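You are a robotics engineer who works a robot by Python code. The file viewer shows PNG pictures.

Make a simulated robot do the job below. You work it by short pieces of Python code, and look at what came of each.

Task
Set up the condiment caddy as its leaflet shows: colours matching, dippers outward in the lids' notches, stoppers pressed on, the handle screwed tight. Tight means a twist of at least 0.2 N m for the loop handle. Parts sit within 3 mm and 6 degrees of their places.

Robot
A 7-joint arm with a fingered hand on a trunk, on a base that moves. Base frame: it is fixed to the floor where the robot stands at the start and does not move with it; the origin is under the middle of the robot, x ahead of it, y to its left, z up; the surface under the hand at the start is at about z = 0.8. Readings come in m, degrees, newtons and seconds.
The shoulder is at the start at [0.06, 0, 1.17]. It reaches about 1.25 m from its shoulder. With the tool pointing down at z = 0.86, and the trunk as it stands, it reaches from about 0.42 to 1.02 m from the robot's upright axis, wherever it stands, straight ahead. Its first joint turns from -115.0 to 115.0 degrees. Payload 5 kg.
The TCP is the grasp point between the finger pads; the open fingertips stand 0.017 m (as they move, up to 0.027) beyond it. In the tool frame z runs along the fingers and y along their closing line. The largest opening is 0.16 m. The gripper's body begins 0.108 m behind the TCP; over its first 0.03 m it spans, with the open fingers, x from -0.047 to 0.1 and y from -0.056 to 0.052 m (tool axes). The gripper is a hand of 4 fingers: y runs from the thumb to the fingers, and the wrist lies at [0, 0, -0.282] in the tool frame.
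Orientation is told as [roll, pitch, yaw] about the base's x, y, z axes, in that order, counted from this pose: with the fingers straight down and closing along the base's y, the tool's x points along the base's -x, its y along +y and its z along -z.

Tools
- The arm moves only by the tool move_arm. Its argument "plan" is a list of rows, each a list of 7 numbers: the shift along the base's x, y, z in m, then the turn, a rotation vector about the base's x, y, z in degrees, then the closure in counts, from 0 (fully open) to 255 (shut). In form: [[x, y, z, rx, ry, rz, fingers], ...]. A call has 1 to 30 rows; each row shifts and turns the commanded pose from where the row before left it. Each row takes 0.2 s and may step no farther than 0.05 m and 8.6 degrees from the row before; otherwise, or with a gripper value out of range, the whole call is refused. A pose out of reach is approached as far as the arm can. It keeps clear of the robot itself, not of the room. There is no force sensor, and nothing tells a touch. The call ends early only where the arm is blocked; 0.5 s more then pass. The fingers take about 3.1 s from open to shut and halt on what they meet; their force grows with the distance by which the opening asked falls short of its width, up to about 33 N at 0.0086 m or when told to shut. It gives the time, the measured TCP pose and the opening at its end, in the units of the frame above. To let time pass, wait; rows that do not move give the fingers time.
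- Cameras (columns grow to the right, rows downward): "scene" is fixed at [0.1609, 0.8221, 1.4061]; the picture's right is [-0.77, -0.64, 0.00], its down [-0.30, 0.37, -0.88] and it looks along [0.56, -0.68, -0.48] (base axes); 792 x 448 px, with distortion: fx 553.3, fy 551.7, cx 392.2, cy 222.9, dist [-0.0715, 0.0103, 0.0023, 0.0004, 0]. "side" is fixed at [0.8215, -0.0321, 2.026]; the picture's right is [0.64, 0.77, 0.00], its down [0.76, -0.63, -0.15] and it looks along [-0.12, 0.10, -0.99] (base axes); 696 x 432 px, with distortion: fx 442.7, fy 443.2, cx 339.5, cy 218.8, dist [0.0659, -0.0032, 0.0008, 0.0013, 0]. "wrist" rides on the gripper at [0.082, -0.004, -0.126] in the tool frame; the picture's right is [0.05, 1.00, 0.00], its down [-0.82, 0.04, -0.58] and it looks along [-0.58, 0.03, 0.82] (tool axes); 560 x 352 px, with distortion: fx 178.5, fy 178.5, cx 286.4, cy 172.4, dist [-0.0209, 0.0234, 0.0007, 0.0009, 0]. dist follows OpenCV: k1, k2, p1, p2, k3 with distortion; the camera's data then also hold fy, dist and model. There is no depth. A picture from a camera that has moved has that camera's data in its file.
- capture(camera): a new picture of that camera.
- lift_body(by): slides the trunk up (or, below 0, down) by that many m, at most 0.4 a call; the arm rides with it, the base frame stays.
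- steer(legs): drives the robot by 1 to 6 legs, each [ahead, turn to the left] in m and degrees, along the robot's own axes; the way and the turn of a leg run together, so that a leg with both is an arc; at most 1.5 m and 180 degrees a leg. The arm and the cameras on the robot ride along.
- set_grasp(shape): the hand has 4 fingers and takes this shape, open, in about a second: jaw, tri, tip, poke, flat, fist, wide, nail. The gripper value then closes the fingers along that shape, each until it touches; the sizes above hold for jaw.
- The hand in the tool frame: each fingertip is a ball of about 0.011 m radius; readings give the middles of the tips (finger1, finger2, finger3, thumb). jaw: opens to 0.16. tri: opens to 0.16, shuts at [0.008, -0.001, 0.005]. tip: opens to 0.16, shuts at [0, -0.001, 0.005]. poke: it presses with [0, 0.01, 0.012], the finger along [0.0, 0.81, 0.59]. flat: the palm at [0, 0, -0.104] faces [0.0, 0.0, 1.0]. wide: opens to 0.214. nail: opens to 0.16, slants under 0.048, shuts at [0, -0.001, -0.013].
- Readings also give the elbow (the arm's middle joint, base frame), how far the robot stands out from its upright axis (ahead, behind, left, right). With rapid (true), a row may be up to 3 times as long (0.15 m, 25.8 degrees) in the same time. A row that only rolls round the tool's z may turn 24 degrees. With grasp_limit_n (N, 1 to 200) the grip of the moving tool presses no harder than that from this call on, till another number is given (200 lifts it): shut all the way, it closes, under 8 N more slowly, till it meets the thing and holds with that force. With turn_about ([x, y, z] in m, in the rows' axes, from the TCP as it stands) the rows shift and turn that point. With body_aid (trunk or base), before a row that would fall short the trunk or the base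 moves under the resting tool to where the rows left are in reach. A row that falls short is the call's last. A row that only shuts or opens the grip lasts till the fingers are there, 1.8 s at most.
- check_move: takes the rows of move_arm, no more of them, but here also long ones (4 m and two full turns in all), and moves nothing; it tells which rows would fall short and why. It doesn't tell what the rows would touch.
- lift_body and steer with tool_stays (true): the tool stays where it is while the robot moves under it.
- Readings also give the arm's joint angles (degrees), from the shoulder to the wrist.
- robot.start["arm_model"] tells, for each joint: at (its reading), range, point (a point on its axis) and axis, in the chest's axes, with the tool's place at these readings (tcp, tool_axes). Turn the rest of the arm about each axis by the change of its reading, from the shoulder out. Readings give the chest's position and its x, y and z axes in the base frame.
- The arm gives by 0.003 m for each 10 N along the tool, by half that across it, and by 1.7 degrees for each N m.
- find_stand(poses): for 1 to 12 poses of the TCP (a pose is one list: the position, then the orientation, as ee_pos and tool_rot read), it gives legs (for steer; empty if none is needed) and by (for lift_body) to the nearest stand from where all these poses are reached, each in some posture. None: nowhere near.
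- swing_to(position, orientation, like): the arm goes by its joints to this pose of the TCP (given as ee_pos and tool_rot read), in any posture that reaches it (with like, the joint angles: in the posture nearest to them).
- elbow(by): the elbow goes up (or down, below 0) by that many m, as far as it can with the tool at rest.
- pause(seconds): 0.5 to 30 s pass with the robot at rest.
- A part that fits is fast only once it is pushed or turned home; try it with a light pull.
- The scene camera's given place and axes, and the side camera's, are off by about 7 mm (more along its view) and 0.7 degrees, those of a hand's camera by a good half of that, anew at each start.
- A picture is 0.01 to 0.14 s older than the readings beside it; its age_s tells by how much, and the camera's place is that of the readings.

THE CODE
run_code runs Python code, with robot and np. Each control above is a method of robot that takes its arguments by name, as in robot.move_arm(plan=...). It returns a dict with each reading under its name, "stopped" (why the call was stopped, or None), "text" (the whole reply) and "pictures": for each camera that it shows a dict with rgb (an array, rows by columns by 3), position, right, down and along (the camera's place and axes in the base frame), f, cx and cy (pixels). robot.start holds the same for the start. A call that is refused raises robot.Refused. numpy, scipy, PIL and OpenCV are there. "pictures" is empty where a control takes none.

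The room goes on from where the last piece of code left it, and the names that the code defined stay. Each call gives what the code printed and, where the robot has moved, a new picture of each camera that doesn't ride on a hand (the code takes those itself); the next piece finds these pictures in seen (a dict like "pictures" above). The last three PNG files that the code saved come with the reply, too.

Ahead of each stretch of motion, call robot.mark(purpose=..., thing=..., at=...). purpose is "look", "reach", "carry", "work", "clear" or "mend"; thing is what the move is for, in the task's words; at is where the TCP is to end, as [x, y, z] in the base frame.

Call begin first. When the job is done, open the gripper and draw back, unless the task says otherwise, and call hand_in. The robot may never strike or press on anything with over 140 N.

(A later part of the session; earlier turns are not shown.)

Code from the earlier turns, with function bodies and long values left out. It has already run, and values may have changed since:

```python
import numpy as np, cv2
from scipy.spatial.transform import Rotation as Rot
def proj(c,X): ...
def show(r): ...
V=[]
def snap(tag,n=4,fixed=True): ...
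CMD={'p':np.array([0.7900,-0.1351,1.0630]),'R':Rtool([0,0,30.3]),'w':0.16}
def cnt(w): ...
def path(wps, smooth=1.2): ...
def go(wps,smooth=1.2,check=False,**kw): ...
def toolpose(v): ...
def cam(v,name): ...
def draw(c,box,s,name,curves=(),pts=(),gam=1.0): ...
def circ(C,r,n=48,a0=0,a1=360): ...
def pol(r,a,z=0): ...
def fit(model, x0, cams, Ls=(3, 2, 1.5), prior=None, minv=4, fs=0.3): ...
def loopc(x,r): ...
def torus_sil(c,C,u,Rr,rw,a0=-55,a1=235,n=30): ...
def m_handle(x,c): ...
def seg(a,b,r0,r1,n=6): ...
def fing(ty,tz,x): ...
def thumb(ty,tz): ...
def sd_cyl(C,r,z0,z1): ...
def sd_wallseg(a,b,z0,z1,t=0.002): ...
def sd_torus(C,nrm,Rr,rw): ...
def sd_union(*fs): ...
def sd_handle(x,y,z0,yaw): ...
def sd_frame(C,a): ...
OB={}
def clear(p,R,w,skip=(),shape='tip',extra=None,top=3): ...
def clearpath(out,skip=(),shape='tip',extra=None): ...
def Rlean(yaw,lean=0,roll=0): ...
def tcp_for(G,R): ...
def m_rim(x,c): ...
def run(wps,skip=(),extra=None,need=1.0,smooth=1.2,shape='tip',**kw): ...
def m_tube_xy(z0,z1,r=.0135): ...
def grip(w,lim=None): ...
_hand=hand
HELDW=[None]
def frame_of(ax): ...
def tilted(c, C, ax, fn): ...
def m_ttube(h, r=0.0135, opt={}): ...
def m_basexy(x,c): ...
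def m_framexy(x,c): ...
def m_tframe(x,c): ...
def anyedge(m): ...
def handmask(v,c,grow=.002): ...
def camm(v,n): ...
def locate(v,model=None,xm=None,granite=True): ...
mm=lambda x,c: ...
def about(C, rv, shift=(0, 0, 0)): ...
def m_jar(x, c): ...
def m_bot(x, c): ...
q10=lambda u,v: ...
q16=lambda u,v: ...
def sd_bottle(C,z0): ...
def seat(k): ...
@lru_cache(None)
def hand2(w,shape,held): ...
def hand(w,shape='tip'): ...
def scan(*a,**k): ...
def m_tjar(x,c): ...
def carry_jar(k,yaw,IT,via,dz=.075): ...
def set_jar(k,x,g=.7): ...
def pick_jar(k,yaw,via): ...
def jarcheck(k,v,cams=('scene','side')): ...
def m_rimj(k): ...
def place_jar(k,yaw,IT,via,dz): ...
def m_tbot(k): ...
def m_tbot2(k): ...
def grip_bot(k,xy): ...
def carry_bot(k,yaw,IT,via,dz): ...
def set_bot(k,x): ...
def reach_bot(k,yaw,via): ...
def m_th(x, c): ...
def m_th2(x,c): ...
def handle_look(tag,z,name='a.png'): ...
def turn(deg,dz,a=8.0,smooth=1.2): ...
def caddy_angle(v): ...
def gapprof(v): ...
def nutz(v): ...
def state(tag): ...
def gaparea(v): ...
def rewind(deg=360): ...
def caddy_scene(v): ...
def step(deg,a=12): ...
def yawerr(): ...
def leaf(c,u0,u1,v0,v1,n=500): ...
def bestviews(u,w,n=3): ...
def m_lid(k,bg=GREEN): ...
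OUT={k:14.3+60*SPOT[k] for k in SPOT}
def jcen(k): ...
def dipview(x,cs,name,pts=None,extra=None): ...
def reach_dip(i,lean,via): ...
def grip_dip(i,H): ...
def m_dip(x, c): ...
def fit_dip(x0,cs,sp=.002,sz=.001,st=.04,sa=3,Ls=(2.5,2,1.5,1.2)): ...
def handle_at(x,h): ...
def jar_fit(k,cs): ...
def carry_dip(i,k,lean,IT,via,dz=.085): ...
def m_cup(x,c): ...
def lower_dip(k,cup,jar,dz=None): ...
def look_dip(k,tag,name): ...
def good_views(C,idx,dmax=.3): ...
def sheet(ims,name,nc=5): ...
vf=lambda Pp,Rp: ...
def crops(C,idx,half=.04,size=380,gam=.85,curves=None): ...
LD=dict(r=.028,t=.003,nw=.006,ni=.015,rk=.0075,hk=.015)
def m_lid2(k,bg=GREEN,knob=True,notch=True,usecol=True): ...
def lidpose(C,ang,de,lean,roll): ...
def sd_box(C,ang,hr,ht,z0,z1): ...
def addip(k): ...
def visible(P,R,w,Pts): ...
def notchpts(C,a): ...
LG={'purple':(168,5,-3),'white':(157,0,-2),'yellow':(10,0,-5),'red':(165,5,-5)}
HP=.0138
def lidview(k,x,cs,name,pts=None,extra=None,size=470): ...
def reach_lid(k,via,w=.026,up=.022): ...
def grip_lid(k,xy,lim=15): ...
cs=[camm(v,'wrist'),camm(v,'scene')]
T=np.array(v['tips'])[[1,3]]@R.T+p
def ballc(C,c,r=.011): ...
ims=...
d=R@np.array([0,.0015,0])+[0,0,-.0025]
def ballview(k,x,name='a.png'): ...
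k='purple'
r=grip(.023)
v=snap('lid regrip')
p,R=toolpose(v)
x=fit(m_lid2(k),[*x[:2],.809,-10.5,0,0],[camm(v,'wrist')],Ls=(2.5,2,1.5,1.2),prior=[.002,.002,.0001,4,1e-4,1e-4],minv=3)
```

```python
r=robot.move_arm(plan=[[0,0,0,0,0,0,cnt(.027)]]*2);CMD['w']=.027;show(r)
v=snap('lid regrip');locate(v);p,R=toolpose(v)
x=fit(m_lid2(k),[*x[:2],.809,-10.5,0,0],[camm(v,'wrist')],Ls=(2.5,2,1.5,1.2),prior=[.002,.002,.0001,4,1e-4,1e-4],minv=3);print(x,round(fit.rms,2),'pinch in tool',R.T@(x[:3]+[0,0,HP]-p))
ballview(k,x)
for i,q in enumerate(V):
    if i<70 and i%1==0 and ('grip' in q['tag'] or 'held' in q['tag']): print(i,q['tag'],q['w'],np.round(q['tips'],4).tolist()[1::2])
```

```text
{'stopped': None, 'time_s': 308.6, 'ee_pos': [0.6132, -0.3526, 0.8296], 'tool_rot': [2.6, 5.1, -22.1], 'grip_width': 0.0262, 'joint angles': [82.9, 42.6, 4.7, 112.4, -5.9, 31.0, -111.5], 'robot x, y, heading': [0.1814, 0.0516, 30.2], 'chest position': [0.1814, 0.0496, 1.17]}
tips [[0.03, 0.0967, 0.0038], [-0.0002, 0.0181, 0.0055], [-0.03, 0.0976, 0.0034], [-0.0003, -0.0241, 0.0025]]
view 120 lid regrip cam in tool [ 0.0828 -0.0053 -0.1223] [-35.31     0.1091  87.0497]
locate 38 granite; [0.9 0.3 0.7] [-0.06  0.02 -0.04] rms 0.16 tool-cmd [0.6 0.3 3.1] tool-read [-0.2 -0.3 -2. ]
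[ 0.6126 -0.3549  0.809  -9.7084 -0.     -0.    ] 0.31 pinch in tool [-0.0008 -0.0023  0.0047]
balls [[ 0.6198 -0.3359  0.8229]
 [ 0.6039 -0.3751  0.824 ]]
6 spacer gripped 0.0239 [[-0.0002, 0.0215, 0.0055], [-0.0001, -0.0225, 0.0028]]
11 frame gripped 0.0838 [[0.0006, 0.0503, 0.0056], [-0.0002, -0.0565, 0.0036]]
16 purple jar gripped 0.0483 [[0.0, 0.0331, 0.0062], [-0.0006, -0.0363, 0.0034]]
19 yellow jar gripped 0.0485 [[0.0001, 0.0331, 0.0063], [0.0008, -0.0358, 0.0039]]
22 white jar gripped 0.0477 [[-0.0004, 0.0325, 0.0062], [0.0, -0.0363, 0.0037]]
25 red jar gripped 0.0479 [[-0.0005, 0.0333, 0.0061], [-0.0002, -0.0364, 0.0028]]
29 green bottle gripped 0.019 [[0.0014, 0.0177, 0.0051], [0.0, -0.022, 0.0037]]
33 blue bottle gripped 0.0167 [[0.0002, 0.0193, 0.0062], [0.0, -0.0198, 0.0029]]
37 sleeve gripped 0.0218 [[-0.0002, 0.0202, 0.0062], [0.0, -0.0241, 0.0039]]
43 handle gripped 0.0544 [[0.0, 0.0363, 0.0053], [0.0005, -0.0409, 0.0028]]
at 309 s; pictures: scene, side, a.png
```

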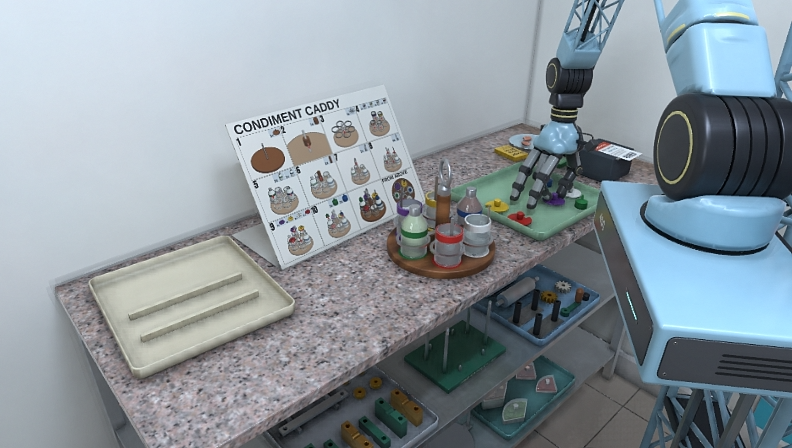

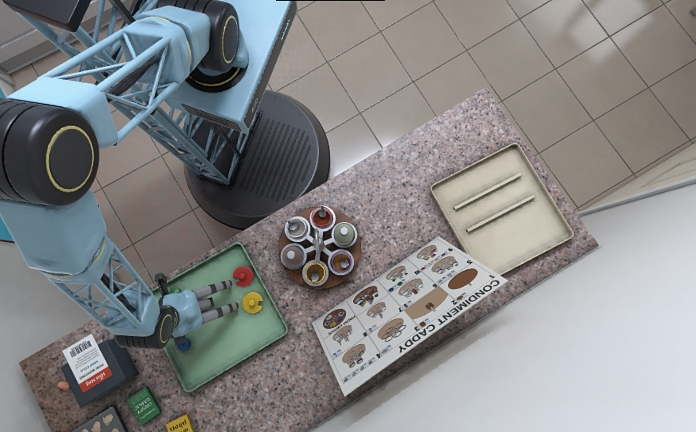

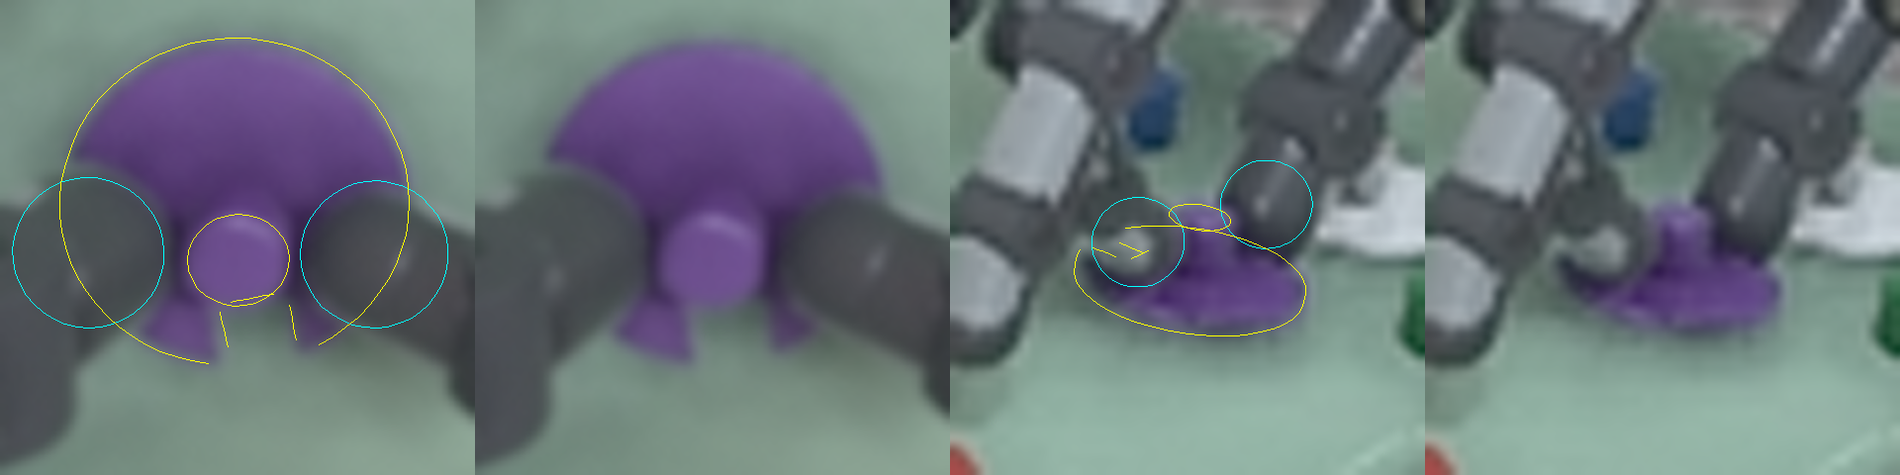

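```python
d=np.array([0,-.0008,.0012])
r=robot.move_arm(plan=[[*d,0,0,0,cnt(.027)],[0,0,0,0,0,0,255],[0,0,0,0,0,0,255]],grasp_limit_n=15);CMD['p']=CMD['p']+d;CMD['w']=0;show(r);HELDW[0]=.014
v=snap('lid gripped purple');locate(v);p,R=toolpose(v)
x=fit(m_lid2(k),[*x[:2],.809,-11,0,0],[camm(v,'wrist')],Ls=(2.5,2,1.5,1.2),prior=[.002,.002,.0001,4,1e-4,1e-4],minv=3);print(x,round(fit.rms,2),'pinch in tool',R.T@(x[:3]+[0,0,HP]-p))
ballview(k,x)
```

```text
{'stopped': None, 'time_s': 309.7, 'ee_pos': [0.6122, -0.3551, 0.83], 'tool_rot': [2.6, 5.1, -22.2], 'grip_width': 0.0123, 'joint angles': [83.0, 42.5, 4.6, 112.4, -5.9, 31.1, -111.5], 'robot x, y, heading': [0.1814, 0.0515, 30.2], 'chest position': [0.1813, 0.0494, 1.17]}
tips [[0.0296, 0.1242, -0.015], [-0.0005, 0.0166, 0.0068], [-0.0303, 0.1243, -0.0143], [-0.0001, -0.0188, 0.0036]]
view 121 lid gripped purple cam in tool [ 0.0818 -0.004  -0.1245] [-35.3824   0.0843  87.0742]
locate 27 granite; [-0.3  1.  -0. ] [-0.03  0.23 -0.  ] rms 0.13 tool-cmd [-0.  -0.1  3.8] tool-read [ 0.2  0.9 -0.5]
[  0.6128  -0.3539   0.809  -10.6374   0.      -0.    ] 0.4 pinch in tool [-0.0008  0.0001  0.0067]
balls [[ 0.6188 -0.3385  0.8235]
 [ 0.6051 -0.3713  0.8251]]
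at 310 s; pictures: scene, side, a.png
```

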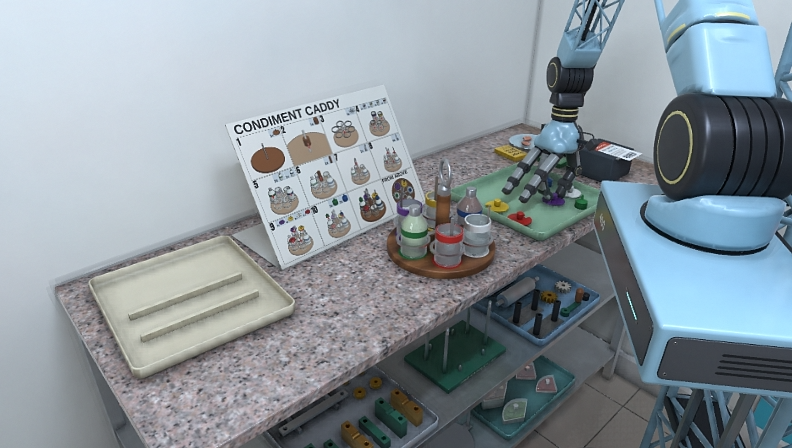

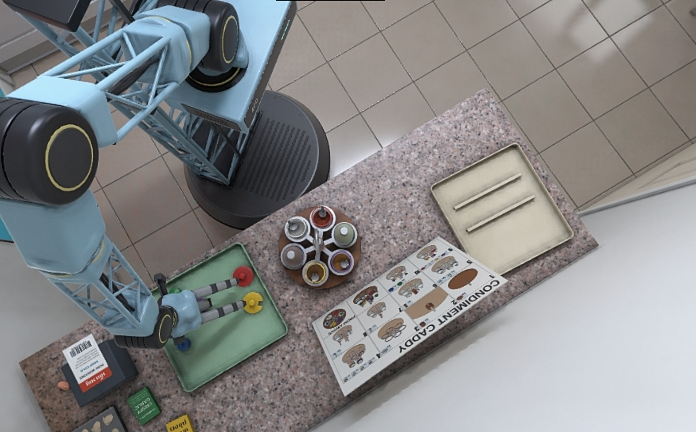

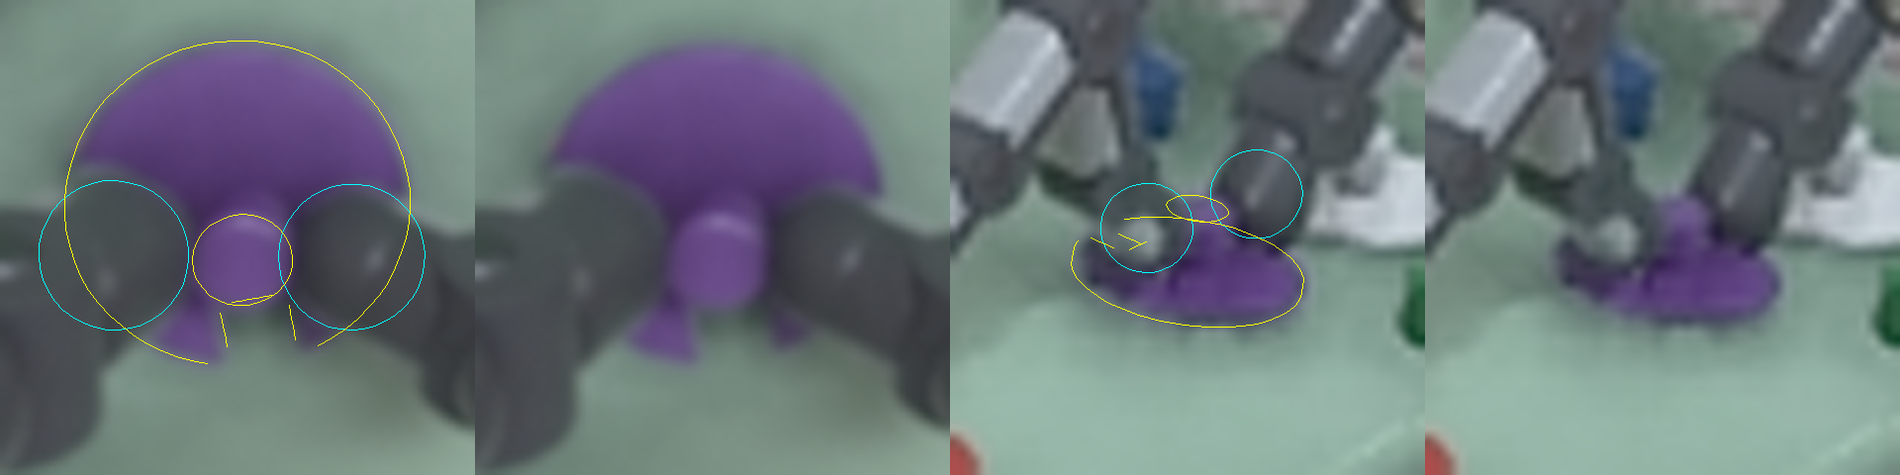

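```python
de,lean,roll=LG[k];Pp,Rp=lidpose([*jcen(k),.890+HP],OUT[k],de,lean,roll)
robot.mark(purpose='carry',thing='purple lid',at=Pp.tolist())
p0=CMD['p'].copy();xg=x.copy();LT=R.T@(x[:3]-p)
go([dict(p=p0,T=1),dict(p=p0+[0,0,.012],v=.006),dict(p=p0+[0,0,.04],v=.02)])
v=snap('lid lifted');locate(v);p,R=toolpose(v);cs=[camm(v,'wrist'),camm(v,'scene')]
x0=np.r_[p+R@LT,-11,0,0]
x=fit(m_lid2(k),x0,cs,Ls=(3,2,1.5,1.2),prior=[.003,.003,.003,4,.05,.05],minv=3);print(x0,x,round(fit.rms,2),'lid in tool',R.T@(x[:3]-p),LT)
ballview(k,x)
```

```text
{'stopped': None, 'time_s': 311.3, 'ee_pos': [0.6117, -0.3532, 0.8692], 'tool_rot': [2.9, 5.1, -22.1], 'grip_width': 0.0123, 'joint angles': [83.7, 38.8, 5.5, 112.7, -5.5, 34.6, -112.0], 'robot x, y, heading': [0.1814, 0.0516, 30.2], 'chest position': [0.1815, 0.0494, 1.1699]}
tips [[0.03, 0.0951, 0.0033], [0.0003, 0.0144, 0.0063], [-0.03, 0.0981, 0.0019], [0.0002, -0.0182, 0.0033]]
err mm [-0.7  0.8  3.5] deg [-0.06  0.14  0.16]
view 122 lid lifted cam in tool [ 0.0803 -0.0045 -0.1235] [-35.261    0.0487  87.0688]
locate 36 granite; [-0.7  0.5 -0.7] [-0.09  0.08  0.12] rms 0.2 tool-cmd [-0.1  0.3  1. ] tool-read [ 0.6 -0.5 -2.5]
[  0.6127  -0.3534   0.8462 -11.       0.       0.    ] [ 0.6129 -0.3542  0.848  -9.3183 -0.0606 -0.0175] 0.3 lid in tool [-0.0024 -0.0012  0.0186] [-0.0021 -0.0005  0.0204]
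balls [[ 0.6171 -0.3398  0.8612]
 [ 0.605  -0.3702  0.8626]]
at 311 s; pictures: scene, side, a.png
```

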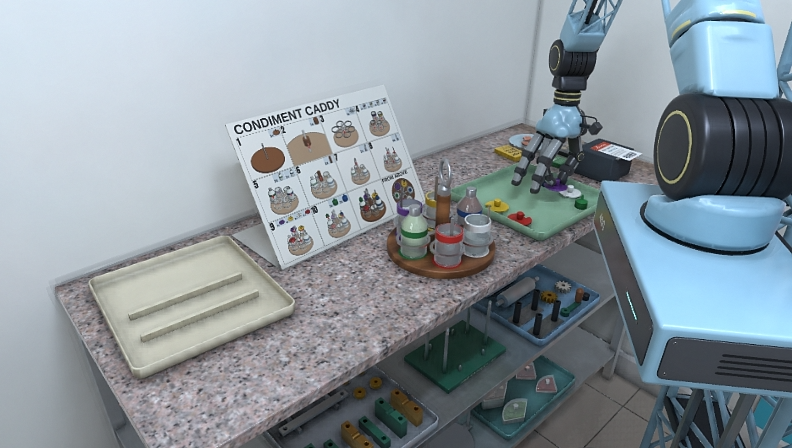

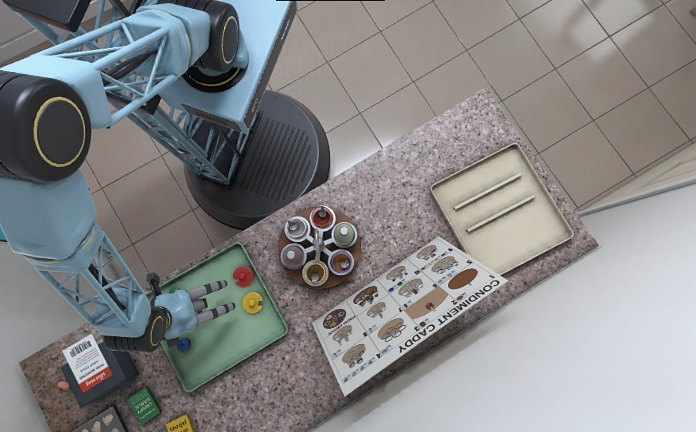

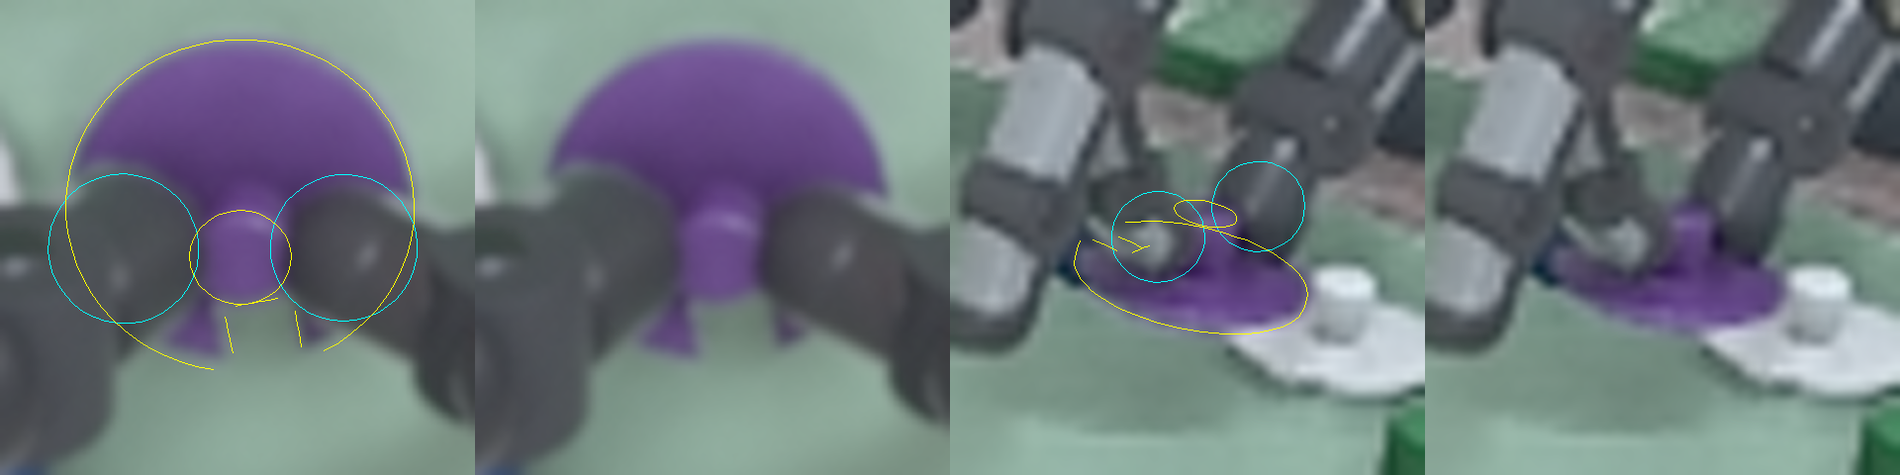

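```python
CH={'purple':[.5,-1,.5],'red':[1,-.5,-.5],'yellow':[.6,.4,-1],'white':[.33,.33,.33],'green':[-.5,1,-.5],'blue':[-.7,-.3,1]}
def handsil(v,c,grow=0.):
    # silhouette of the two pinching fingers, from the tips' readings
    p,R=toolpose(v);T=np.array(v['tips']);w=np.linalg.norm(T[1]-T[3])-.022;H=_hand(round(max(w,0),3),'tip');M=np.ones(c['img'].shape[:2],np.uint8)
    for n,t in (('mid',T[1]),('thumb',T[3])):
        S=H[n].copy();j=np.argmax(S[:,2]);S[:,:3]+=(t-S[j,:3])*np.clip(1+(S[:,2:3]-S[j,2])/.1,0,1);Q=S[:,:3]@R.T+p;uv=proj(c,Q);dep=np.linalg.norm(Q-c['position'],axis=1);f=178.5 if M.shape[1]==560 else 553
        for u,r,d in zip(uv,S[:,3],dep): cv2.circle(M,(int(u[0]*16),int(u[1]*16)),int((r+grow)/d*f*16),0,-1,cv2.LINE_8,4)
    return M
def chroma(v,n,k,grow=.0015):
    c=cam(v,n) if n!='wrist' else camm(v,n);c=dict(c);s=c['img'].astype(np.float32)@np.array(CH[k],np.float32)
    c['rgb0']=c['img'];c['img']=np.repeat((s*(1 if k=='white' else 1.5)+(0 if k=='white' else 100))[...,None],3,2).astype(np.float32);c['mask']=handsil(v,c,grow);return c
def m_lid3(k):
    m0=m_lid2(k,usecol=False)
    def m(x,c):
        out=m0(x,c)[:3]
        for Pts,o in out: o['sign']=-1
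        return out
    return m
def fit_lid(v,k,x0,names=('wrist','scene'),sp=.003,sz=.002,sa=4,st=.04,png='a.png',extra=(),Ls=(3,2,1.5,1.2),knob=True):
    cs=[chroma(v,n,k) for n in names];c2=dict(cs[0]);c2['img']=c2['rgb0'];c2['knob']=1;cs2=cs+([c2] if knob else [])
    m3=m_lid3(k);m2=m_lid2(k,usecol=False);m=lambda x,c:m2(x,c)[-1:] if 'knob' in c else m3(x,c)
    x=fit(m,x0,cs2,Ls=Ls,prior=[sp,sp,sz,sa,st,st],minv=2.5);pts=fit.pts;print('lid',x,round(fit.rms,2))
    if png:
        ims=[];raw=[]
        for j,c in enumerate(cs):
            cc=dict(c);cc['img']=c['rgb0'];cur=[q for q,o in m2(x,c)]+[(e,'yellow') for e in extra];uv=proj(c,np.concatenate([q for q,o in m2(x,c)]+list(extra)));lo=uv.min(0)-8;hi=uv.max(0)+8;s=max(1,int(600/(hi-lo).max()))
            ims.append(draw(cc,[*lo,*hi],s,None,cur,list(pts[j])+(list(pts[-1]) if j==0 and knob else []),.75));raw.append(draw(cc,[*lo,*hi],s,None,(),(),.75))
        sheet(ims+raw,png,len(cs))
    return x
x=fit_lid(V[-1],'purple',x0);print(R.T@(x[:3]-p))
```

```text
lid [ 0.613  -0.3541  0.848  -9.9597 -0.0501 -0.0117] 0.27
[-0.0024 -0.001   0.0186]
at 311 s; pictures: a.png
```

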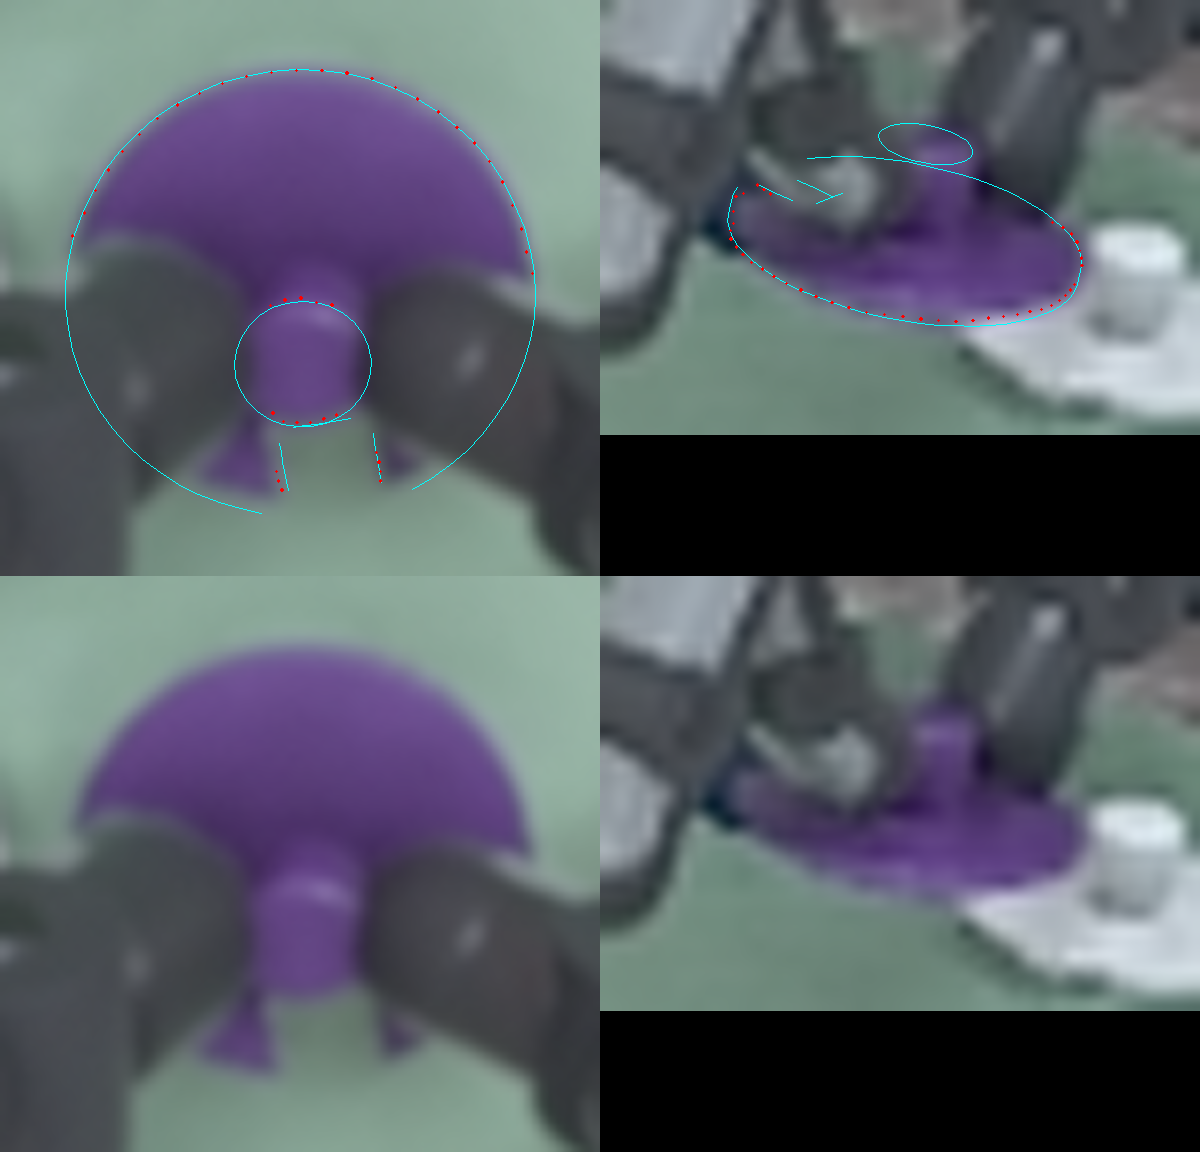

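```python
def m_lid3(k):
    m0=m_lid2(k,usecol=False)
    def m(x,c):
        out=m0(x,c)[:3];F=frame_of(np.array([x[4],x[5],1]));r=LD['r']
        for sg in(1,-1): out.append((circ([0,0,0],r,6,x[3]+sg*16,x[3]+sg*28)@F.T+x[:3],{'ref':x[:3],'keep':np.ones(6,bool)*(c['img'].shape[1]==560)}))
        for Pts,o in out: o['sign']=-1
        return out
    return m
chroma.__defaults__=(.0003,)
x=fit_lid(V[-1],'purple',x0);print(R.T@(x[:3]-p))
x_=fit_lid(V[117],'purple',[.6117,-.3548,.809,-11,0,0],png='b.png')
```

```text
lid [ 0.6126 -0.3543  0.847  -9.1762  0.0043 -0.0575] 0.28
[-0.0022 -0.0014  0.0196]
lid [  0.612   -0.3546   0.8094 -10.9133   0.0185  -0.072 ] 0.22
at 311 s; pictures: a.png, b.png
```

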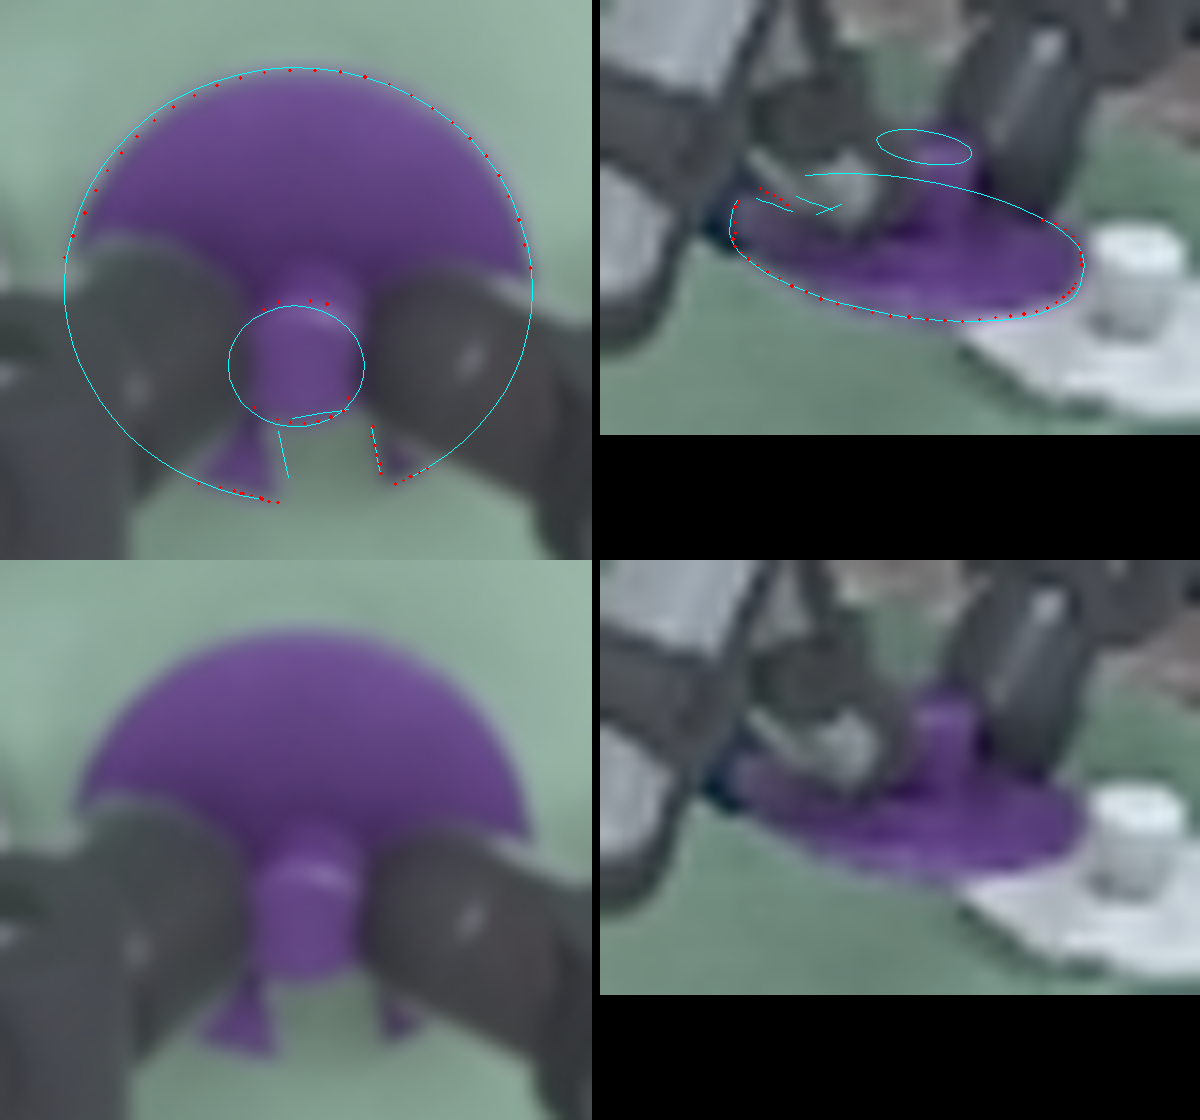

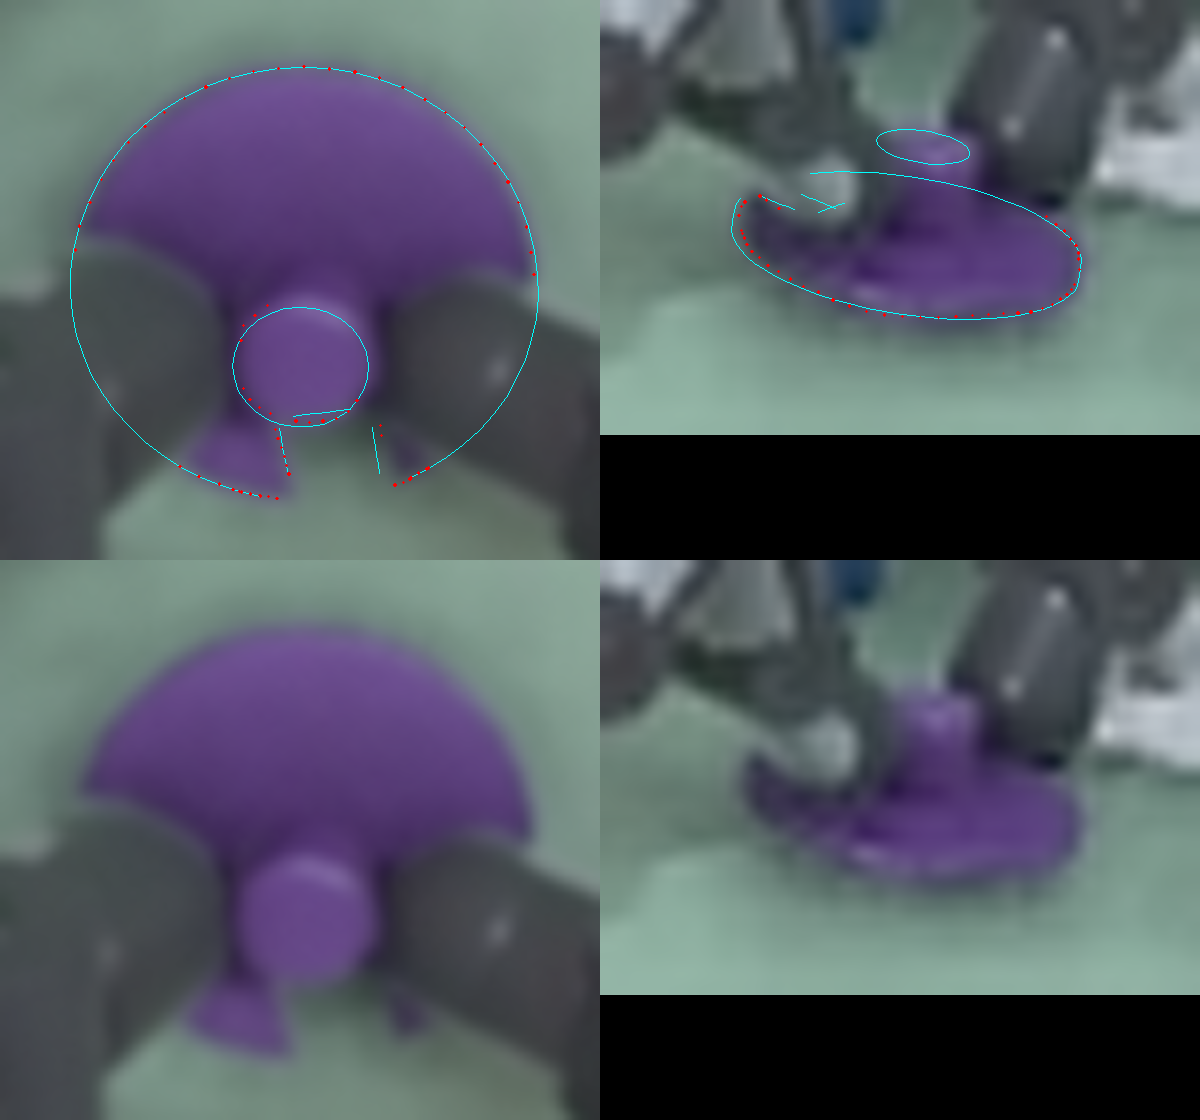

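```python
def heldlid(LT,R):
    S=[[*(LT+R.T@pol(.024,a,-.003)),.0042] for a in range(0,360,20)]+[[*(LT+R.T@pol(.012,a,-.003)),.0042] for a in range(0,360,60)]
    return np.array(S)
def carry_lid(k,LT,adir,via,zt=.937,check=False):
    R_=CMD['R'];Rp=Rot.from_euler('z',OUT[k]-adir,degrees=True).as_matrix()@R_;Pp=np.r_[jcen(k),zt]-Rp@LT-[0,0,.001]
    robot.mark(purpose='carry',thing=k+' lid',at=(Pp+[0,0,.891-zt]).tolist())
    wps=via(Pp,Rp)+[dict(p=Pp+[0,0,.028],R=Rp),dict(p=Pp,v=.018)]
    if check:
        out=path(wps);print(len(out),clearpath(out,['floor','lid '+k],'tip',heldlid(LT,R_)));go(wps+[dict(p=Pp+[0,0,-.048])],check=True);return
    r=run(wps,extra=heldlid(LT,R_),skip=['floor','lid '+k],need=2)
    if r is None: return
    OB.pop('lid '+k,None);return look_lid(k,LT,'lid over '+k)
def look_lid(k,LT,tag,new=True,**kw):
    if new: locate(snap(tag))
    v=V[-1];p,R=toolpose(v);x0=np.r_[p+R@LT,OUT[k],0,0]
    hd=jcen(k)+pol(.0193,OUT[k])[:2];w=pol(.0034,OUT[k]+90)[:2]
    ex=[circ([*jcen(k),.887],.0229),circ([*jcen(k),.887],.0268),np.array([[*(hd+w),.88],[*(hd+w),.9235],[*(hd-w),.9235],[*(hd-w),.88]])]
    x=fit_lid(v,k,x0,st=.005,sz=.001,sp=.0015,extra=ex,**kw);print('by hand',x0[:3],'lid-jar mm',np.round((x[:2]-jcen(k))*1e3,1),np.round((x0[:2]-jcen(k))*1e3,1));return x
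LT=np.array([-.0022,-.0012,.0194])
vf=lambda Pp,Rp:[dict(p=CMD['p']+[.01,.012,.045],v=.03),dict(p=[.72,-.19,.985],R=Rlean(-10,5,-3)),dict(p=[.78,-.05,.992],R=Rp)]
carry_lid('purple',LT,-11.3,vf,check=True)
```

```text
15 [(-3.2, 'handle', 'idle', 9), (4.2, 'dip purple', 'held', 14), (31.0, 'stopper green', 'held', 0), (32.2, 'sleeve', 'held', 14), (36.3, 'lid white', 'held', 0)]
16 rows every row is in reach
fingertips at the last pose, as now bent (base frame): [[0.735, 0.111, 0.914], [0.77, 0.033, 0.905], [0.795, 0.119, 0.91], [0.772, 0.0, 0.906]]
at 311 s; pictures: scene, side
```

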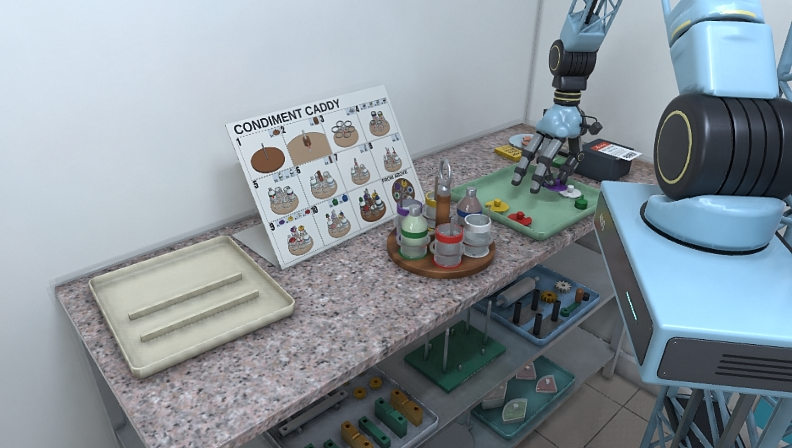

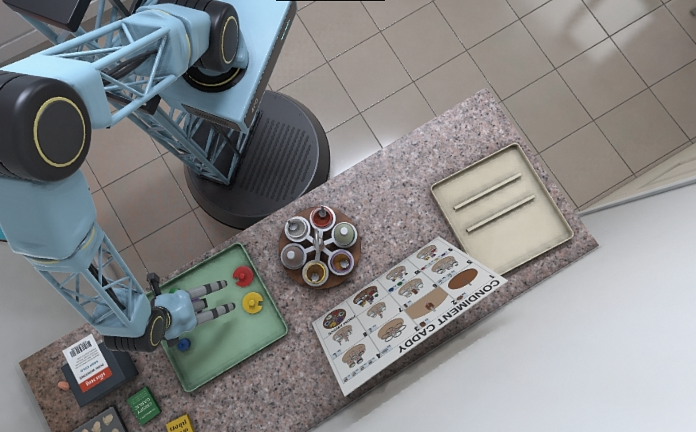

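```python
vf=lambda Pp,Rp:[dict(p=CMD['p']+[.015,.012,.045],v=.03),dict(p=[.765,-.21,.985],R=Rlean(-8,5,-3)),dict(p=[.785,-.07,.992],R=Rp)]
carry_lid('purple',LT,-11.3,vf,check=True)
x=carry_lid('purple',LT,-11.3,vf)
```

```text
16 [(4.2, 'dip purple', 'held', 15), (16.8, 'handle', 'idle', 10), (31.0, 'stopper green', 'held', 0), (32.2, 'sleeve', 'held', 15), (36.0, 'lid white', 'held', 0)]
17 rows every row is in reach
fingertips at the last pose, as now bent (base frame): [[0.736, 0.111, 0.914], [0.77, 0.033, 0.905], [0.795, 0.119, 0.91], [0.772, 0.0, 0.906]]
16 rows; clear [(4.2, 'dip purple', 'held', 15), (16.8, 'handle', 'idle', 10), (31.0, 'stopper green', 'held', 0), (32.2, 'sleeve', 'held', 15), (36.0, 'lid white', 'held', 0)]
{'stopped': None, 'time_s': 314.9, 'ee_pos': [0.7728, 0.0197, 0.9575], 'tool_rot': [3.1, 5.3, 3.5], 'grip_width': 0.0122, 'joint angles': [51.7, 28.7, 16.7, 117.4, -8.7, 41.0, -92.8], 'robot x, y, heading': [0.1814, 0.0516, 30.2], 'chest position': [0.1816, 0.0496, 1.1699]}
tips [[0.03, 0.0951, 0.0033], [0.0002, 0.0139, 0.0059], [-0.03, 0.0981, 0.0019], [0.0002, -0.0182, 0.0033]]
err mm [2.1 2.1 1.9] deg [0.07 0.31 0.14]
view 123 lid over purple cam in tool [ 0.0838 -0.0064 -0.125 ] [-35.3814   0.1186  87.0875]
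locate 376 granite; [-0.7  1.3 -1.3] [-0.05  0.11  0.15] rms 0.09 tool-cmd [0.1 1.1 0.7] tool-read [-2.  -1.  -1.2]
lid [ 0.7712  0.0184  0.9366 10.9     0.0056 -0.0298] 0.27
by hand [0.7712 0.0186 0.9367] lid-jar mm [-0.  1.] [-0.   1.1]
at 315 s; pictures: scene, side, a.png
```

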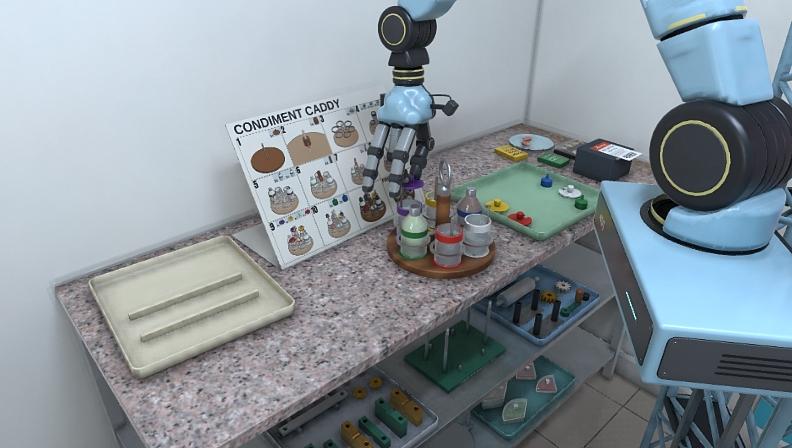

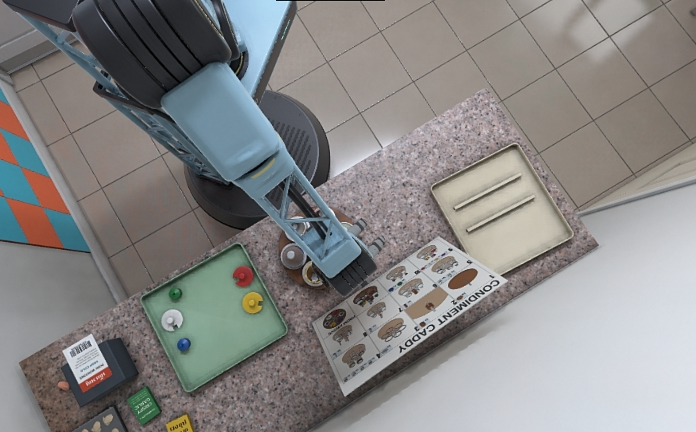

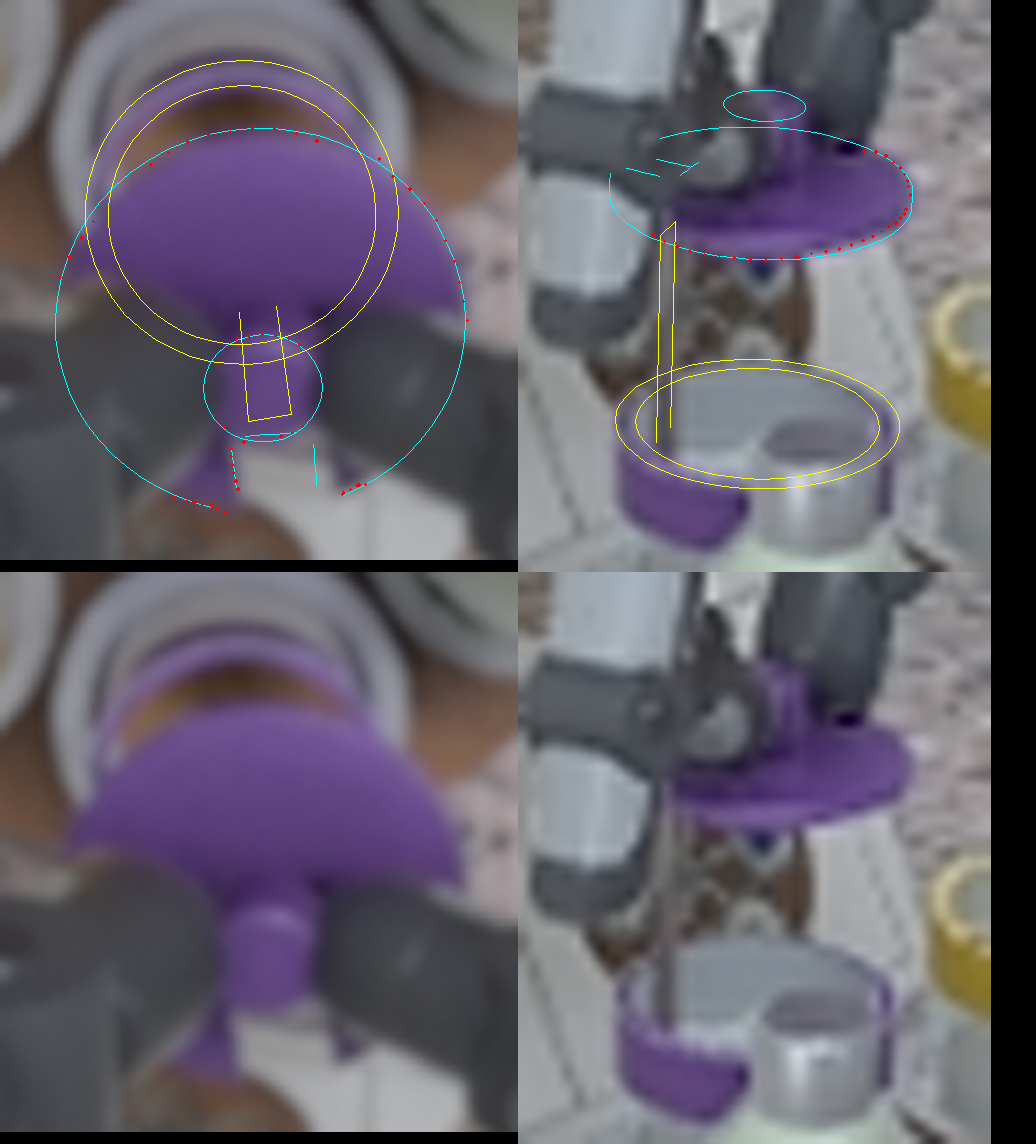

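```python
def lower_lid(k,x,zt=.8965,off=(0,0)):
    d=np.r_[jcen(k)+off-x[:2],0];p1=CMD['p']+d;dz=zt-x[2];print('shift',d,dz)
    go([dict(p=p1+[0,0,-.003],v=.004),dict(p=p1+[0,0,-.016],v=.007),dict(p=p1+[0,0,dz],v=.01)])
lower_lid('purple',x,off=np.array([.0002,.0002]))
x=look_lid('purple',LT,'lid low purple')
```

```text
shift [ 0.0002 -0.0008  0.    ] -0.040131371451519904
{'stopped': None, 'time_s': 316.7, 'ee_pos': [0.7708, 0.0172, 0.9181], 'tool_rot': [2.8, 4.9, 3.5], 'grip_width': 0.0122, 'joint angles': [50.5, 32.2, 15.3, 118.1, -10.4, 36.4, -91.4], 'robot x, y, heading': [0.1814, 0.0516, 30.2], 'chest position': [0.1815, 0.0495, 1.1699]}
tips [[0.03, 0.0951, 0.0033], [0.0002, 0.0139, 0.0059], [-0.03, 0.0981, 0.0019], [0.0002, -0.0182, 0.0033]]
err mm [-0.1  0.4  2.7] deg [-0.2  -0.11  0.17]
view 124 lid low purple cam in tool [ 0.0815 -0.0044 -0.1237] [-35.1375   0.0365  87.0618]
locate 277 granite; [-0.2 -0.3  0.2] [-0.03  0.    0.06] rms 0.1 tool-cmd [-0.1 -0.3  1.2] tool-read [-0.  -0.6 -1.5]
lid [ 0.7714  0.0166  0.8973 10.9318  0.0186 -0.0366] 0.28
by hand [0.7713 0.0164 0.8971] lid-jar mm [ 0.2 -0.9] [ 0.1 -1.1]
at 317 s; pictures: scene, side, a.png
```

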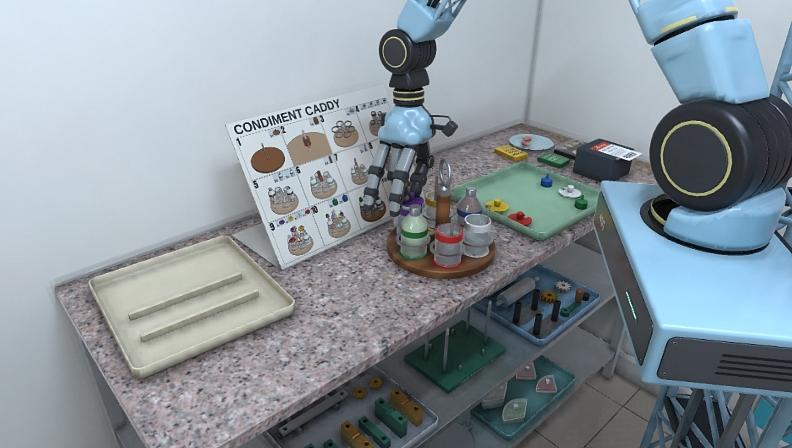

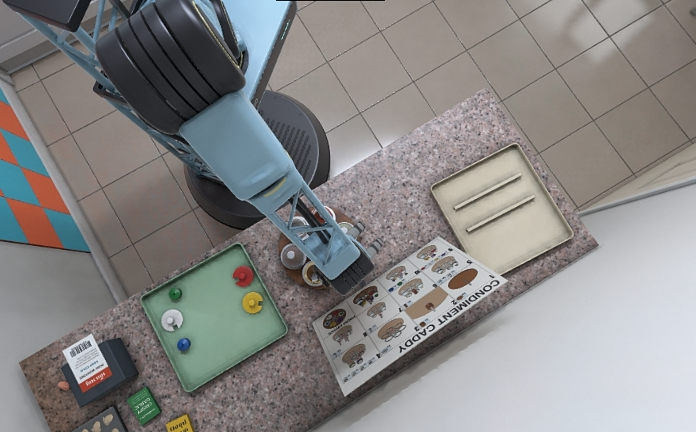

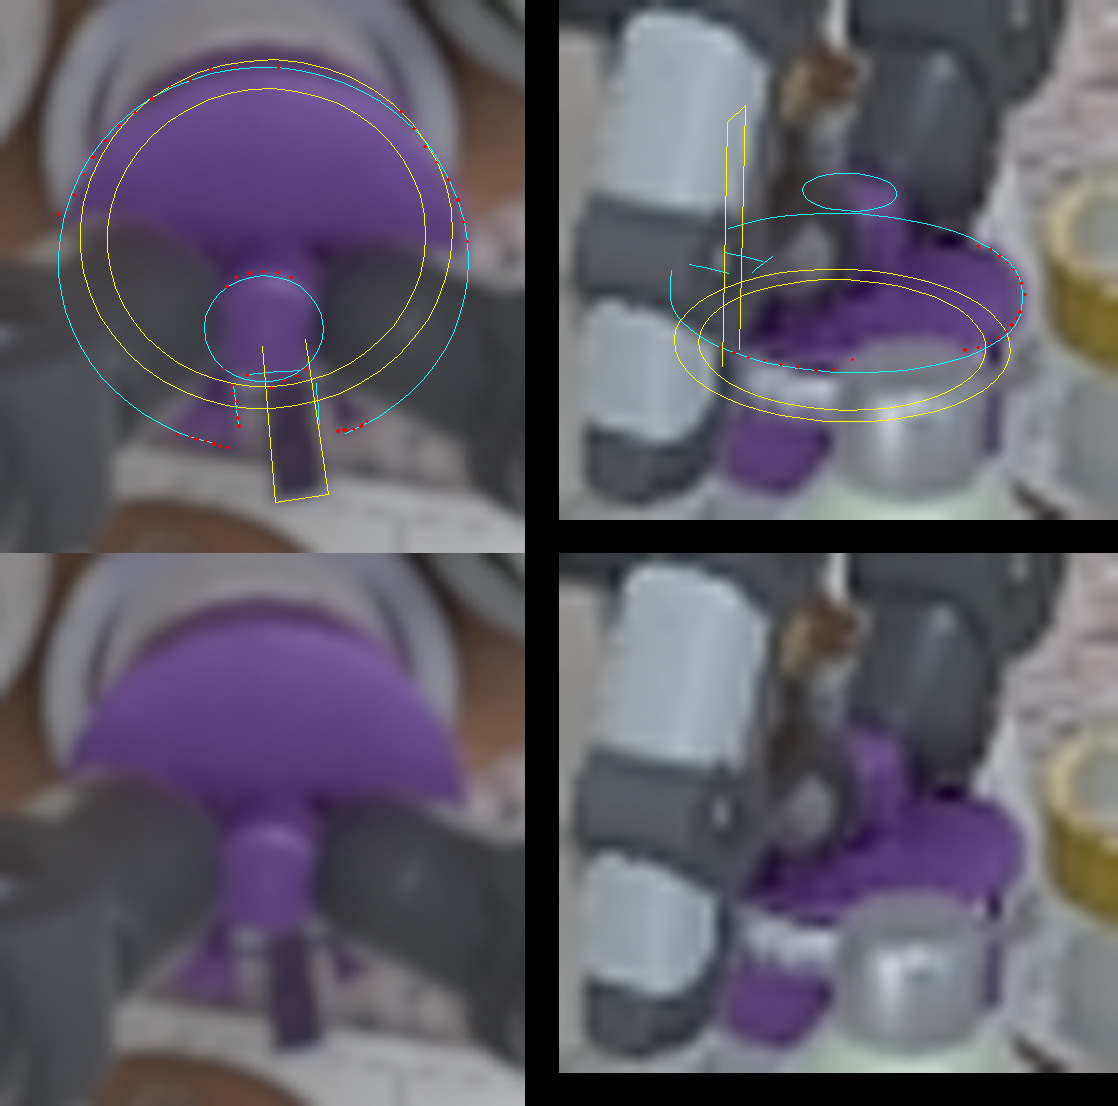

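```python
def seat_lid(k,x,off=(0,0),zt=.8885):
    d=np.r_[jcen(k)+off-x[:2],0];p1=CMD['p']+d;dz=zt-x[2];print('shift',d,dz)
    go([dict(p=p1+[0,0,-.0008],T=1),dict(p=p1+[0,0,dz],v=.003)])
seat_lid('purple',x)
x=look_lid('purple',LT,'lid seated purple')
```

```text
shift [-0.0002  0.0009  0.    ] -0.008761051871771341
{'stopped': None, 'time_s': 318.1, 'ee_pos': [0.771, 0.0179, 0.9102], 'tool_rot': [2.8, 4.8, 3.5], 'grip_width': 0.0122, 'joint angles': [50.1, 33.0, 15.0, 118.1, -10.8, 35.6, -91.1], 'robot x, y, heading': [0.1814, 0.0516, 30.2], 'chest position': [0.1814, 0.0496, 1.17]}
tips [[0.03, 0.0951, 0.0033], [-0.0004, 0.0149, 0.006], [-0.03, 0.0981, 0.0019], [0.0002, -0.0182, 0.0033]]
err mm [0.3 0.2 3.5] deg [-0.2  -0.21  0.17]
view 125 lid seated purple cam in tool [ 0.0811 -0.0046 -0.1259] [-35.1965  -0.0109  87.1052]
locate 247 granite; [ 0.   0.4 -1.9] [-0.06  0.08  0.12] rms 0.1 tool-cmd [ 1.4 -0.2  2.3] tool-read [ 1.  -0.4 -1.3]
lid [ 0.7725  0.0177  0.8893 14.8061 -0.0027 -0.0205] 0.2
by hand [0.7726 0.0173 0.8894] lid-jar mm [1.4 0.2] [ 1.4 -0.2]
at 318 s; pictures: scene, side, a.png
```

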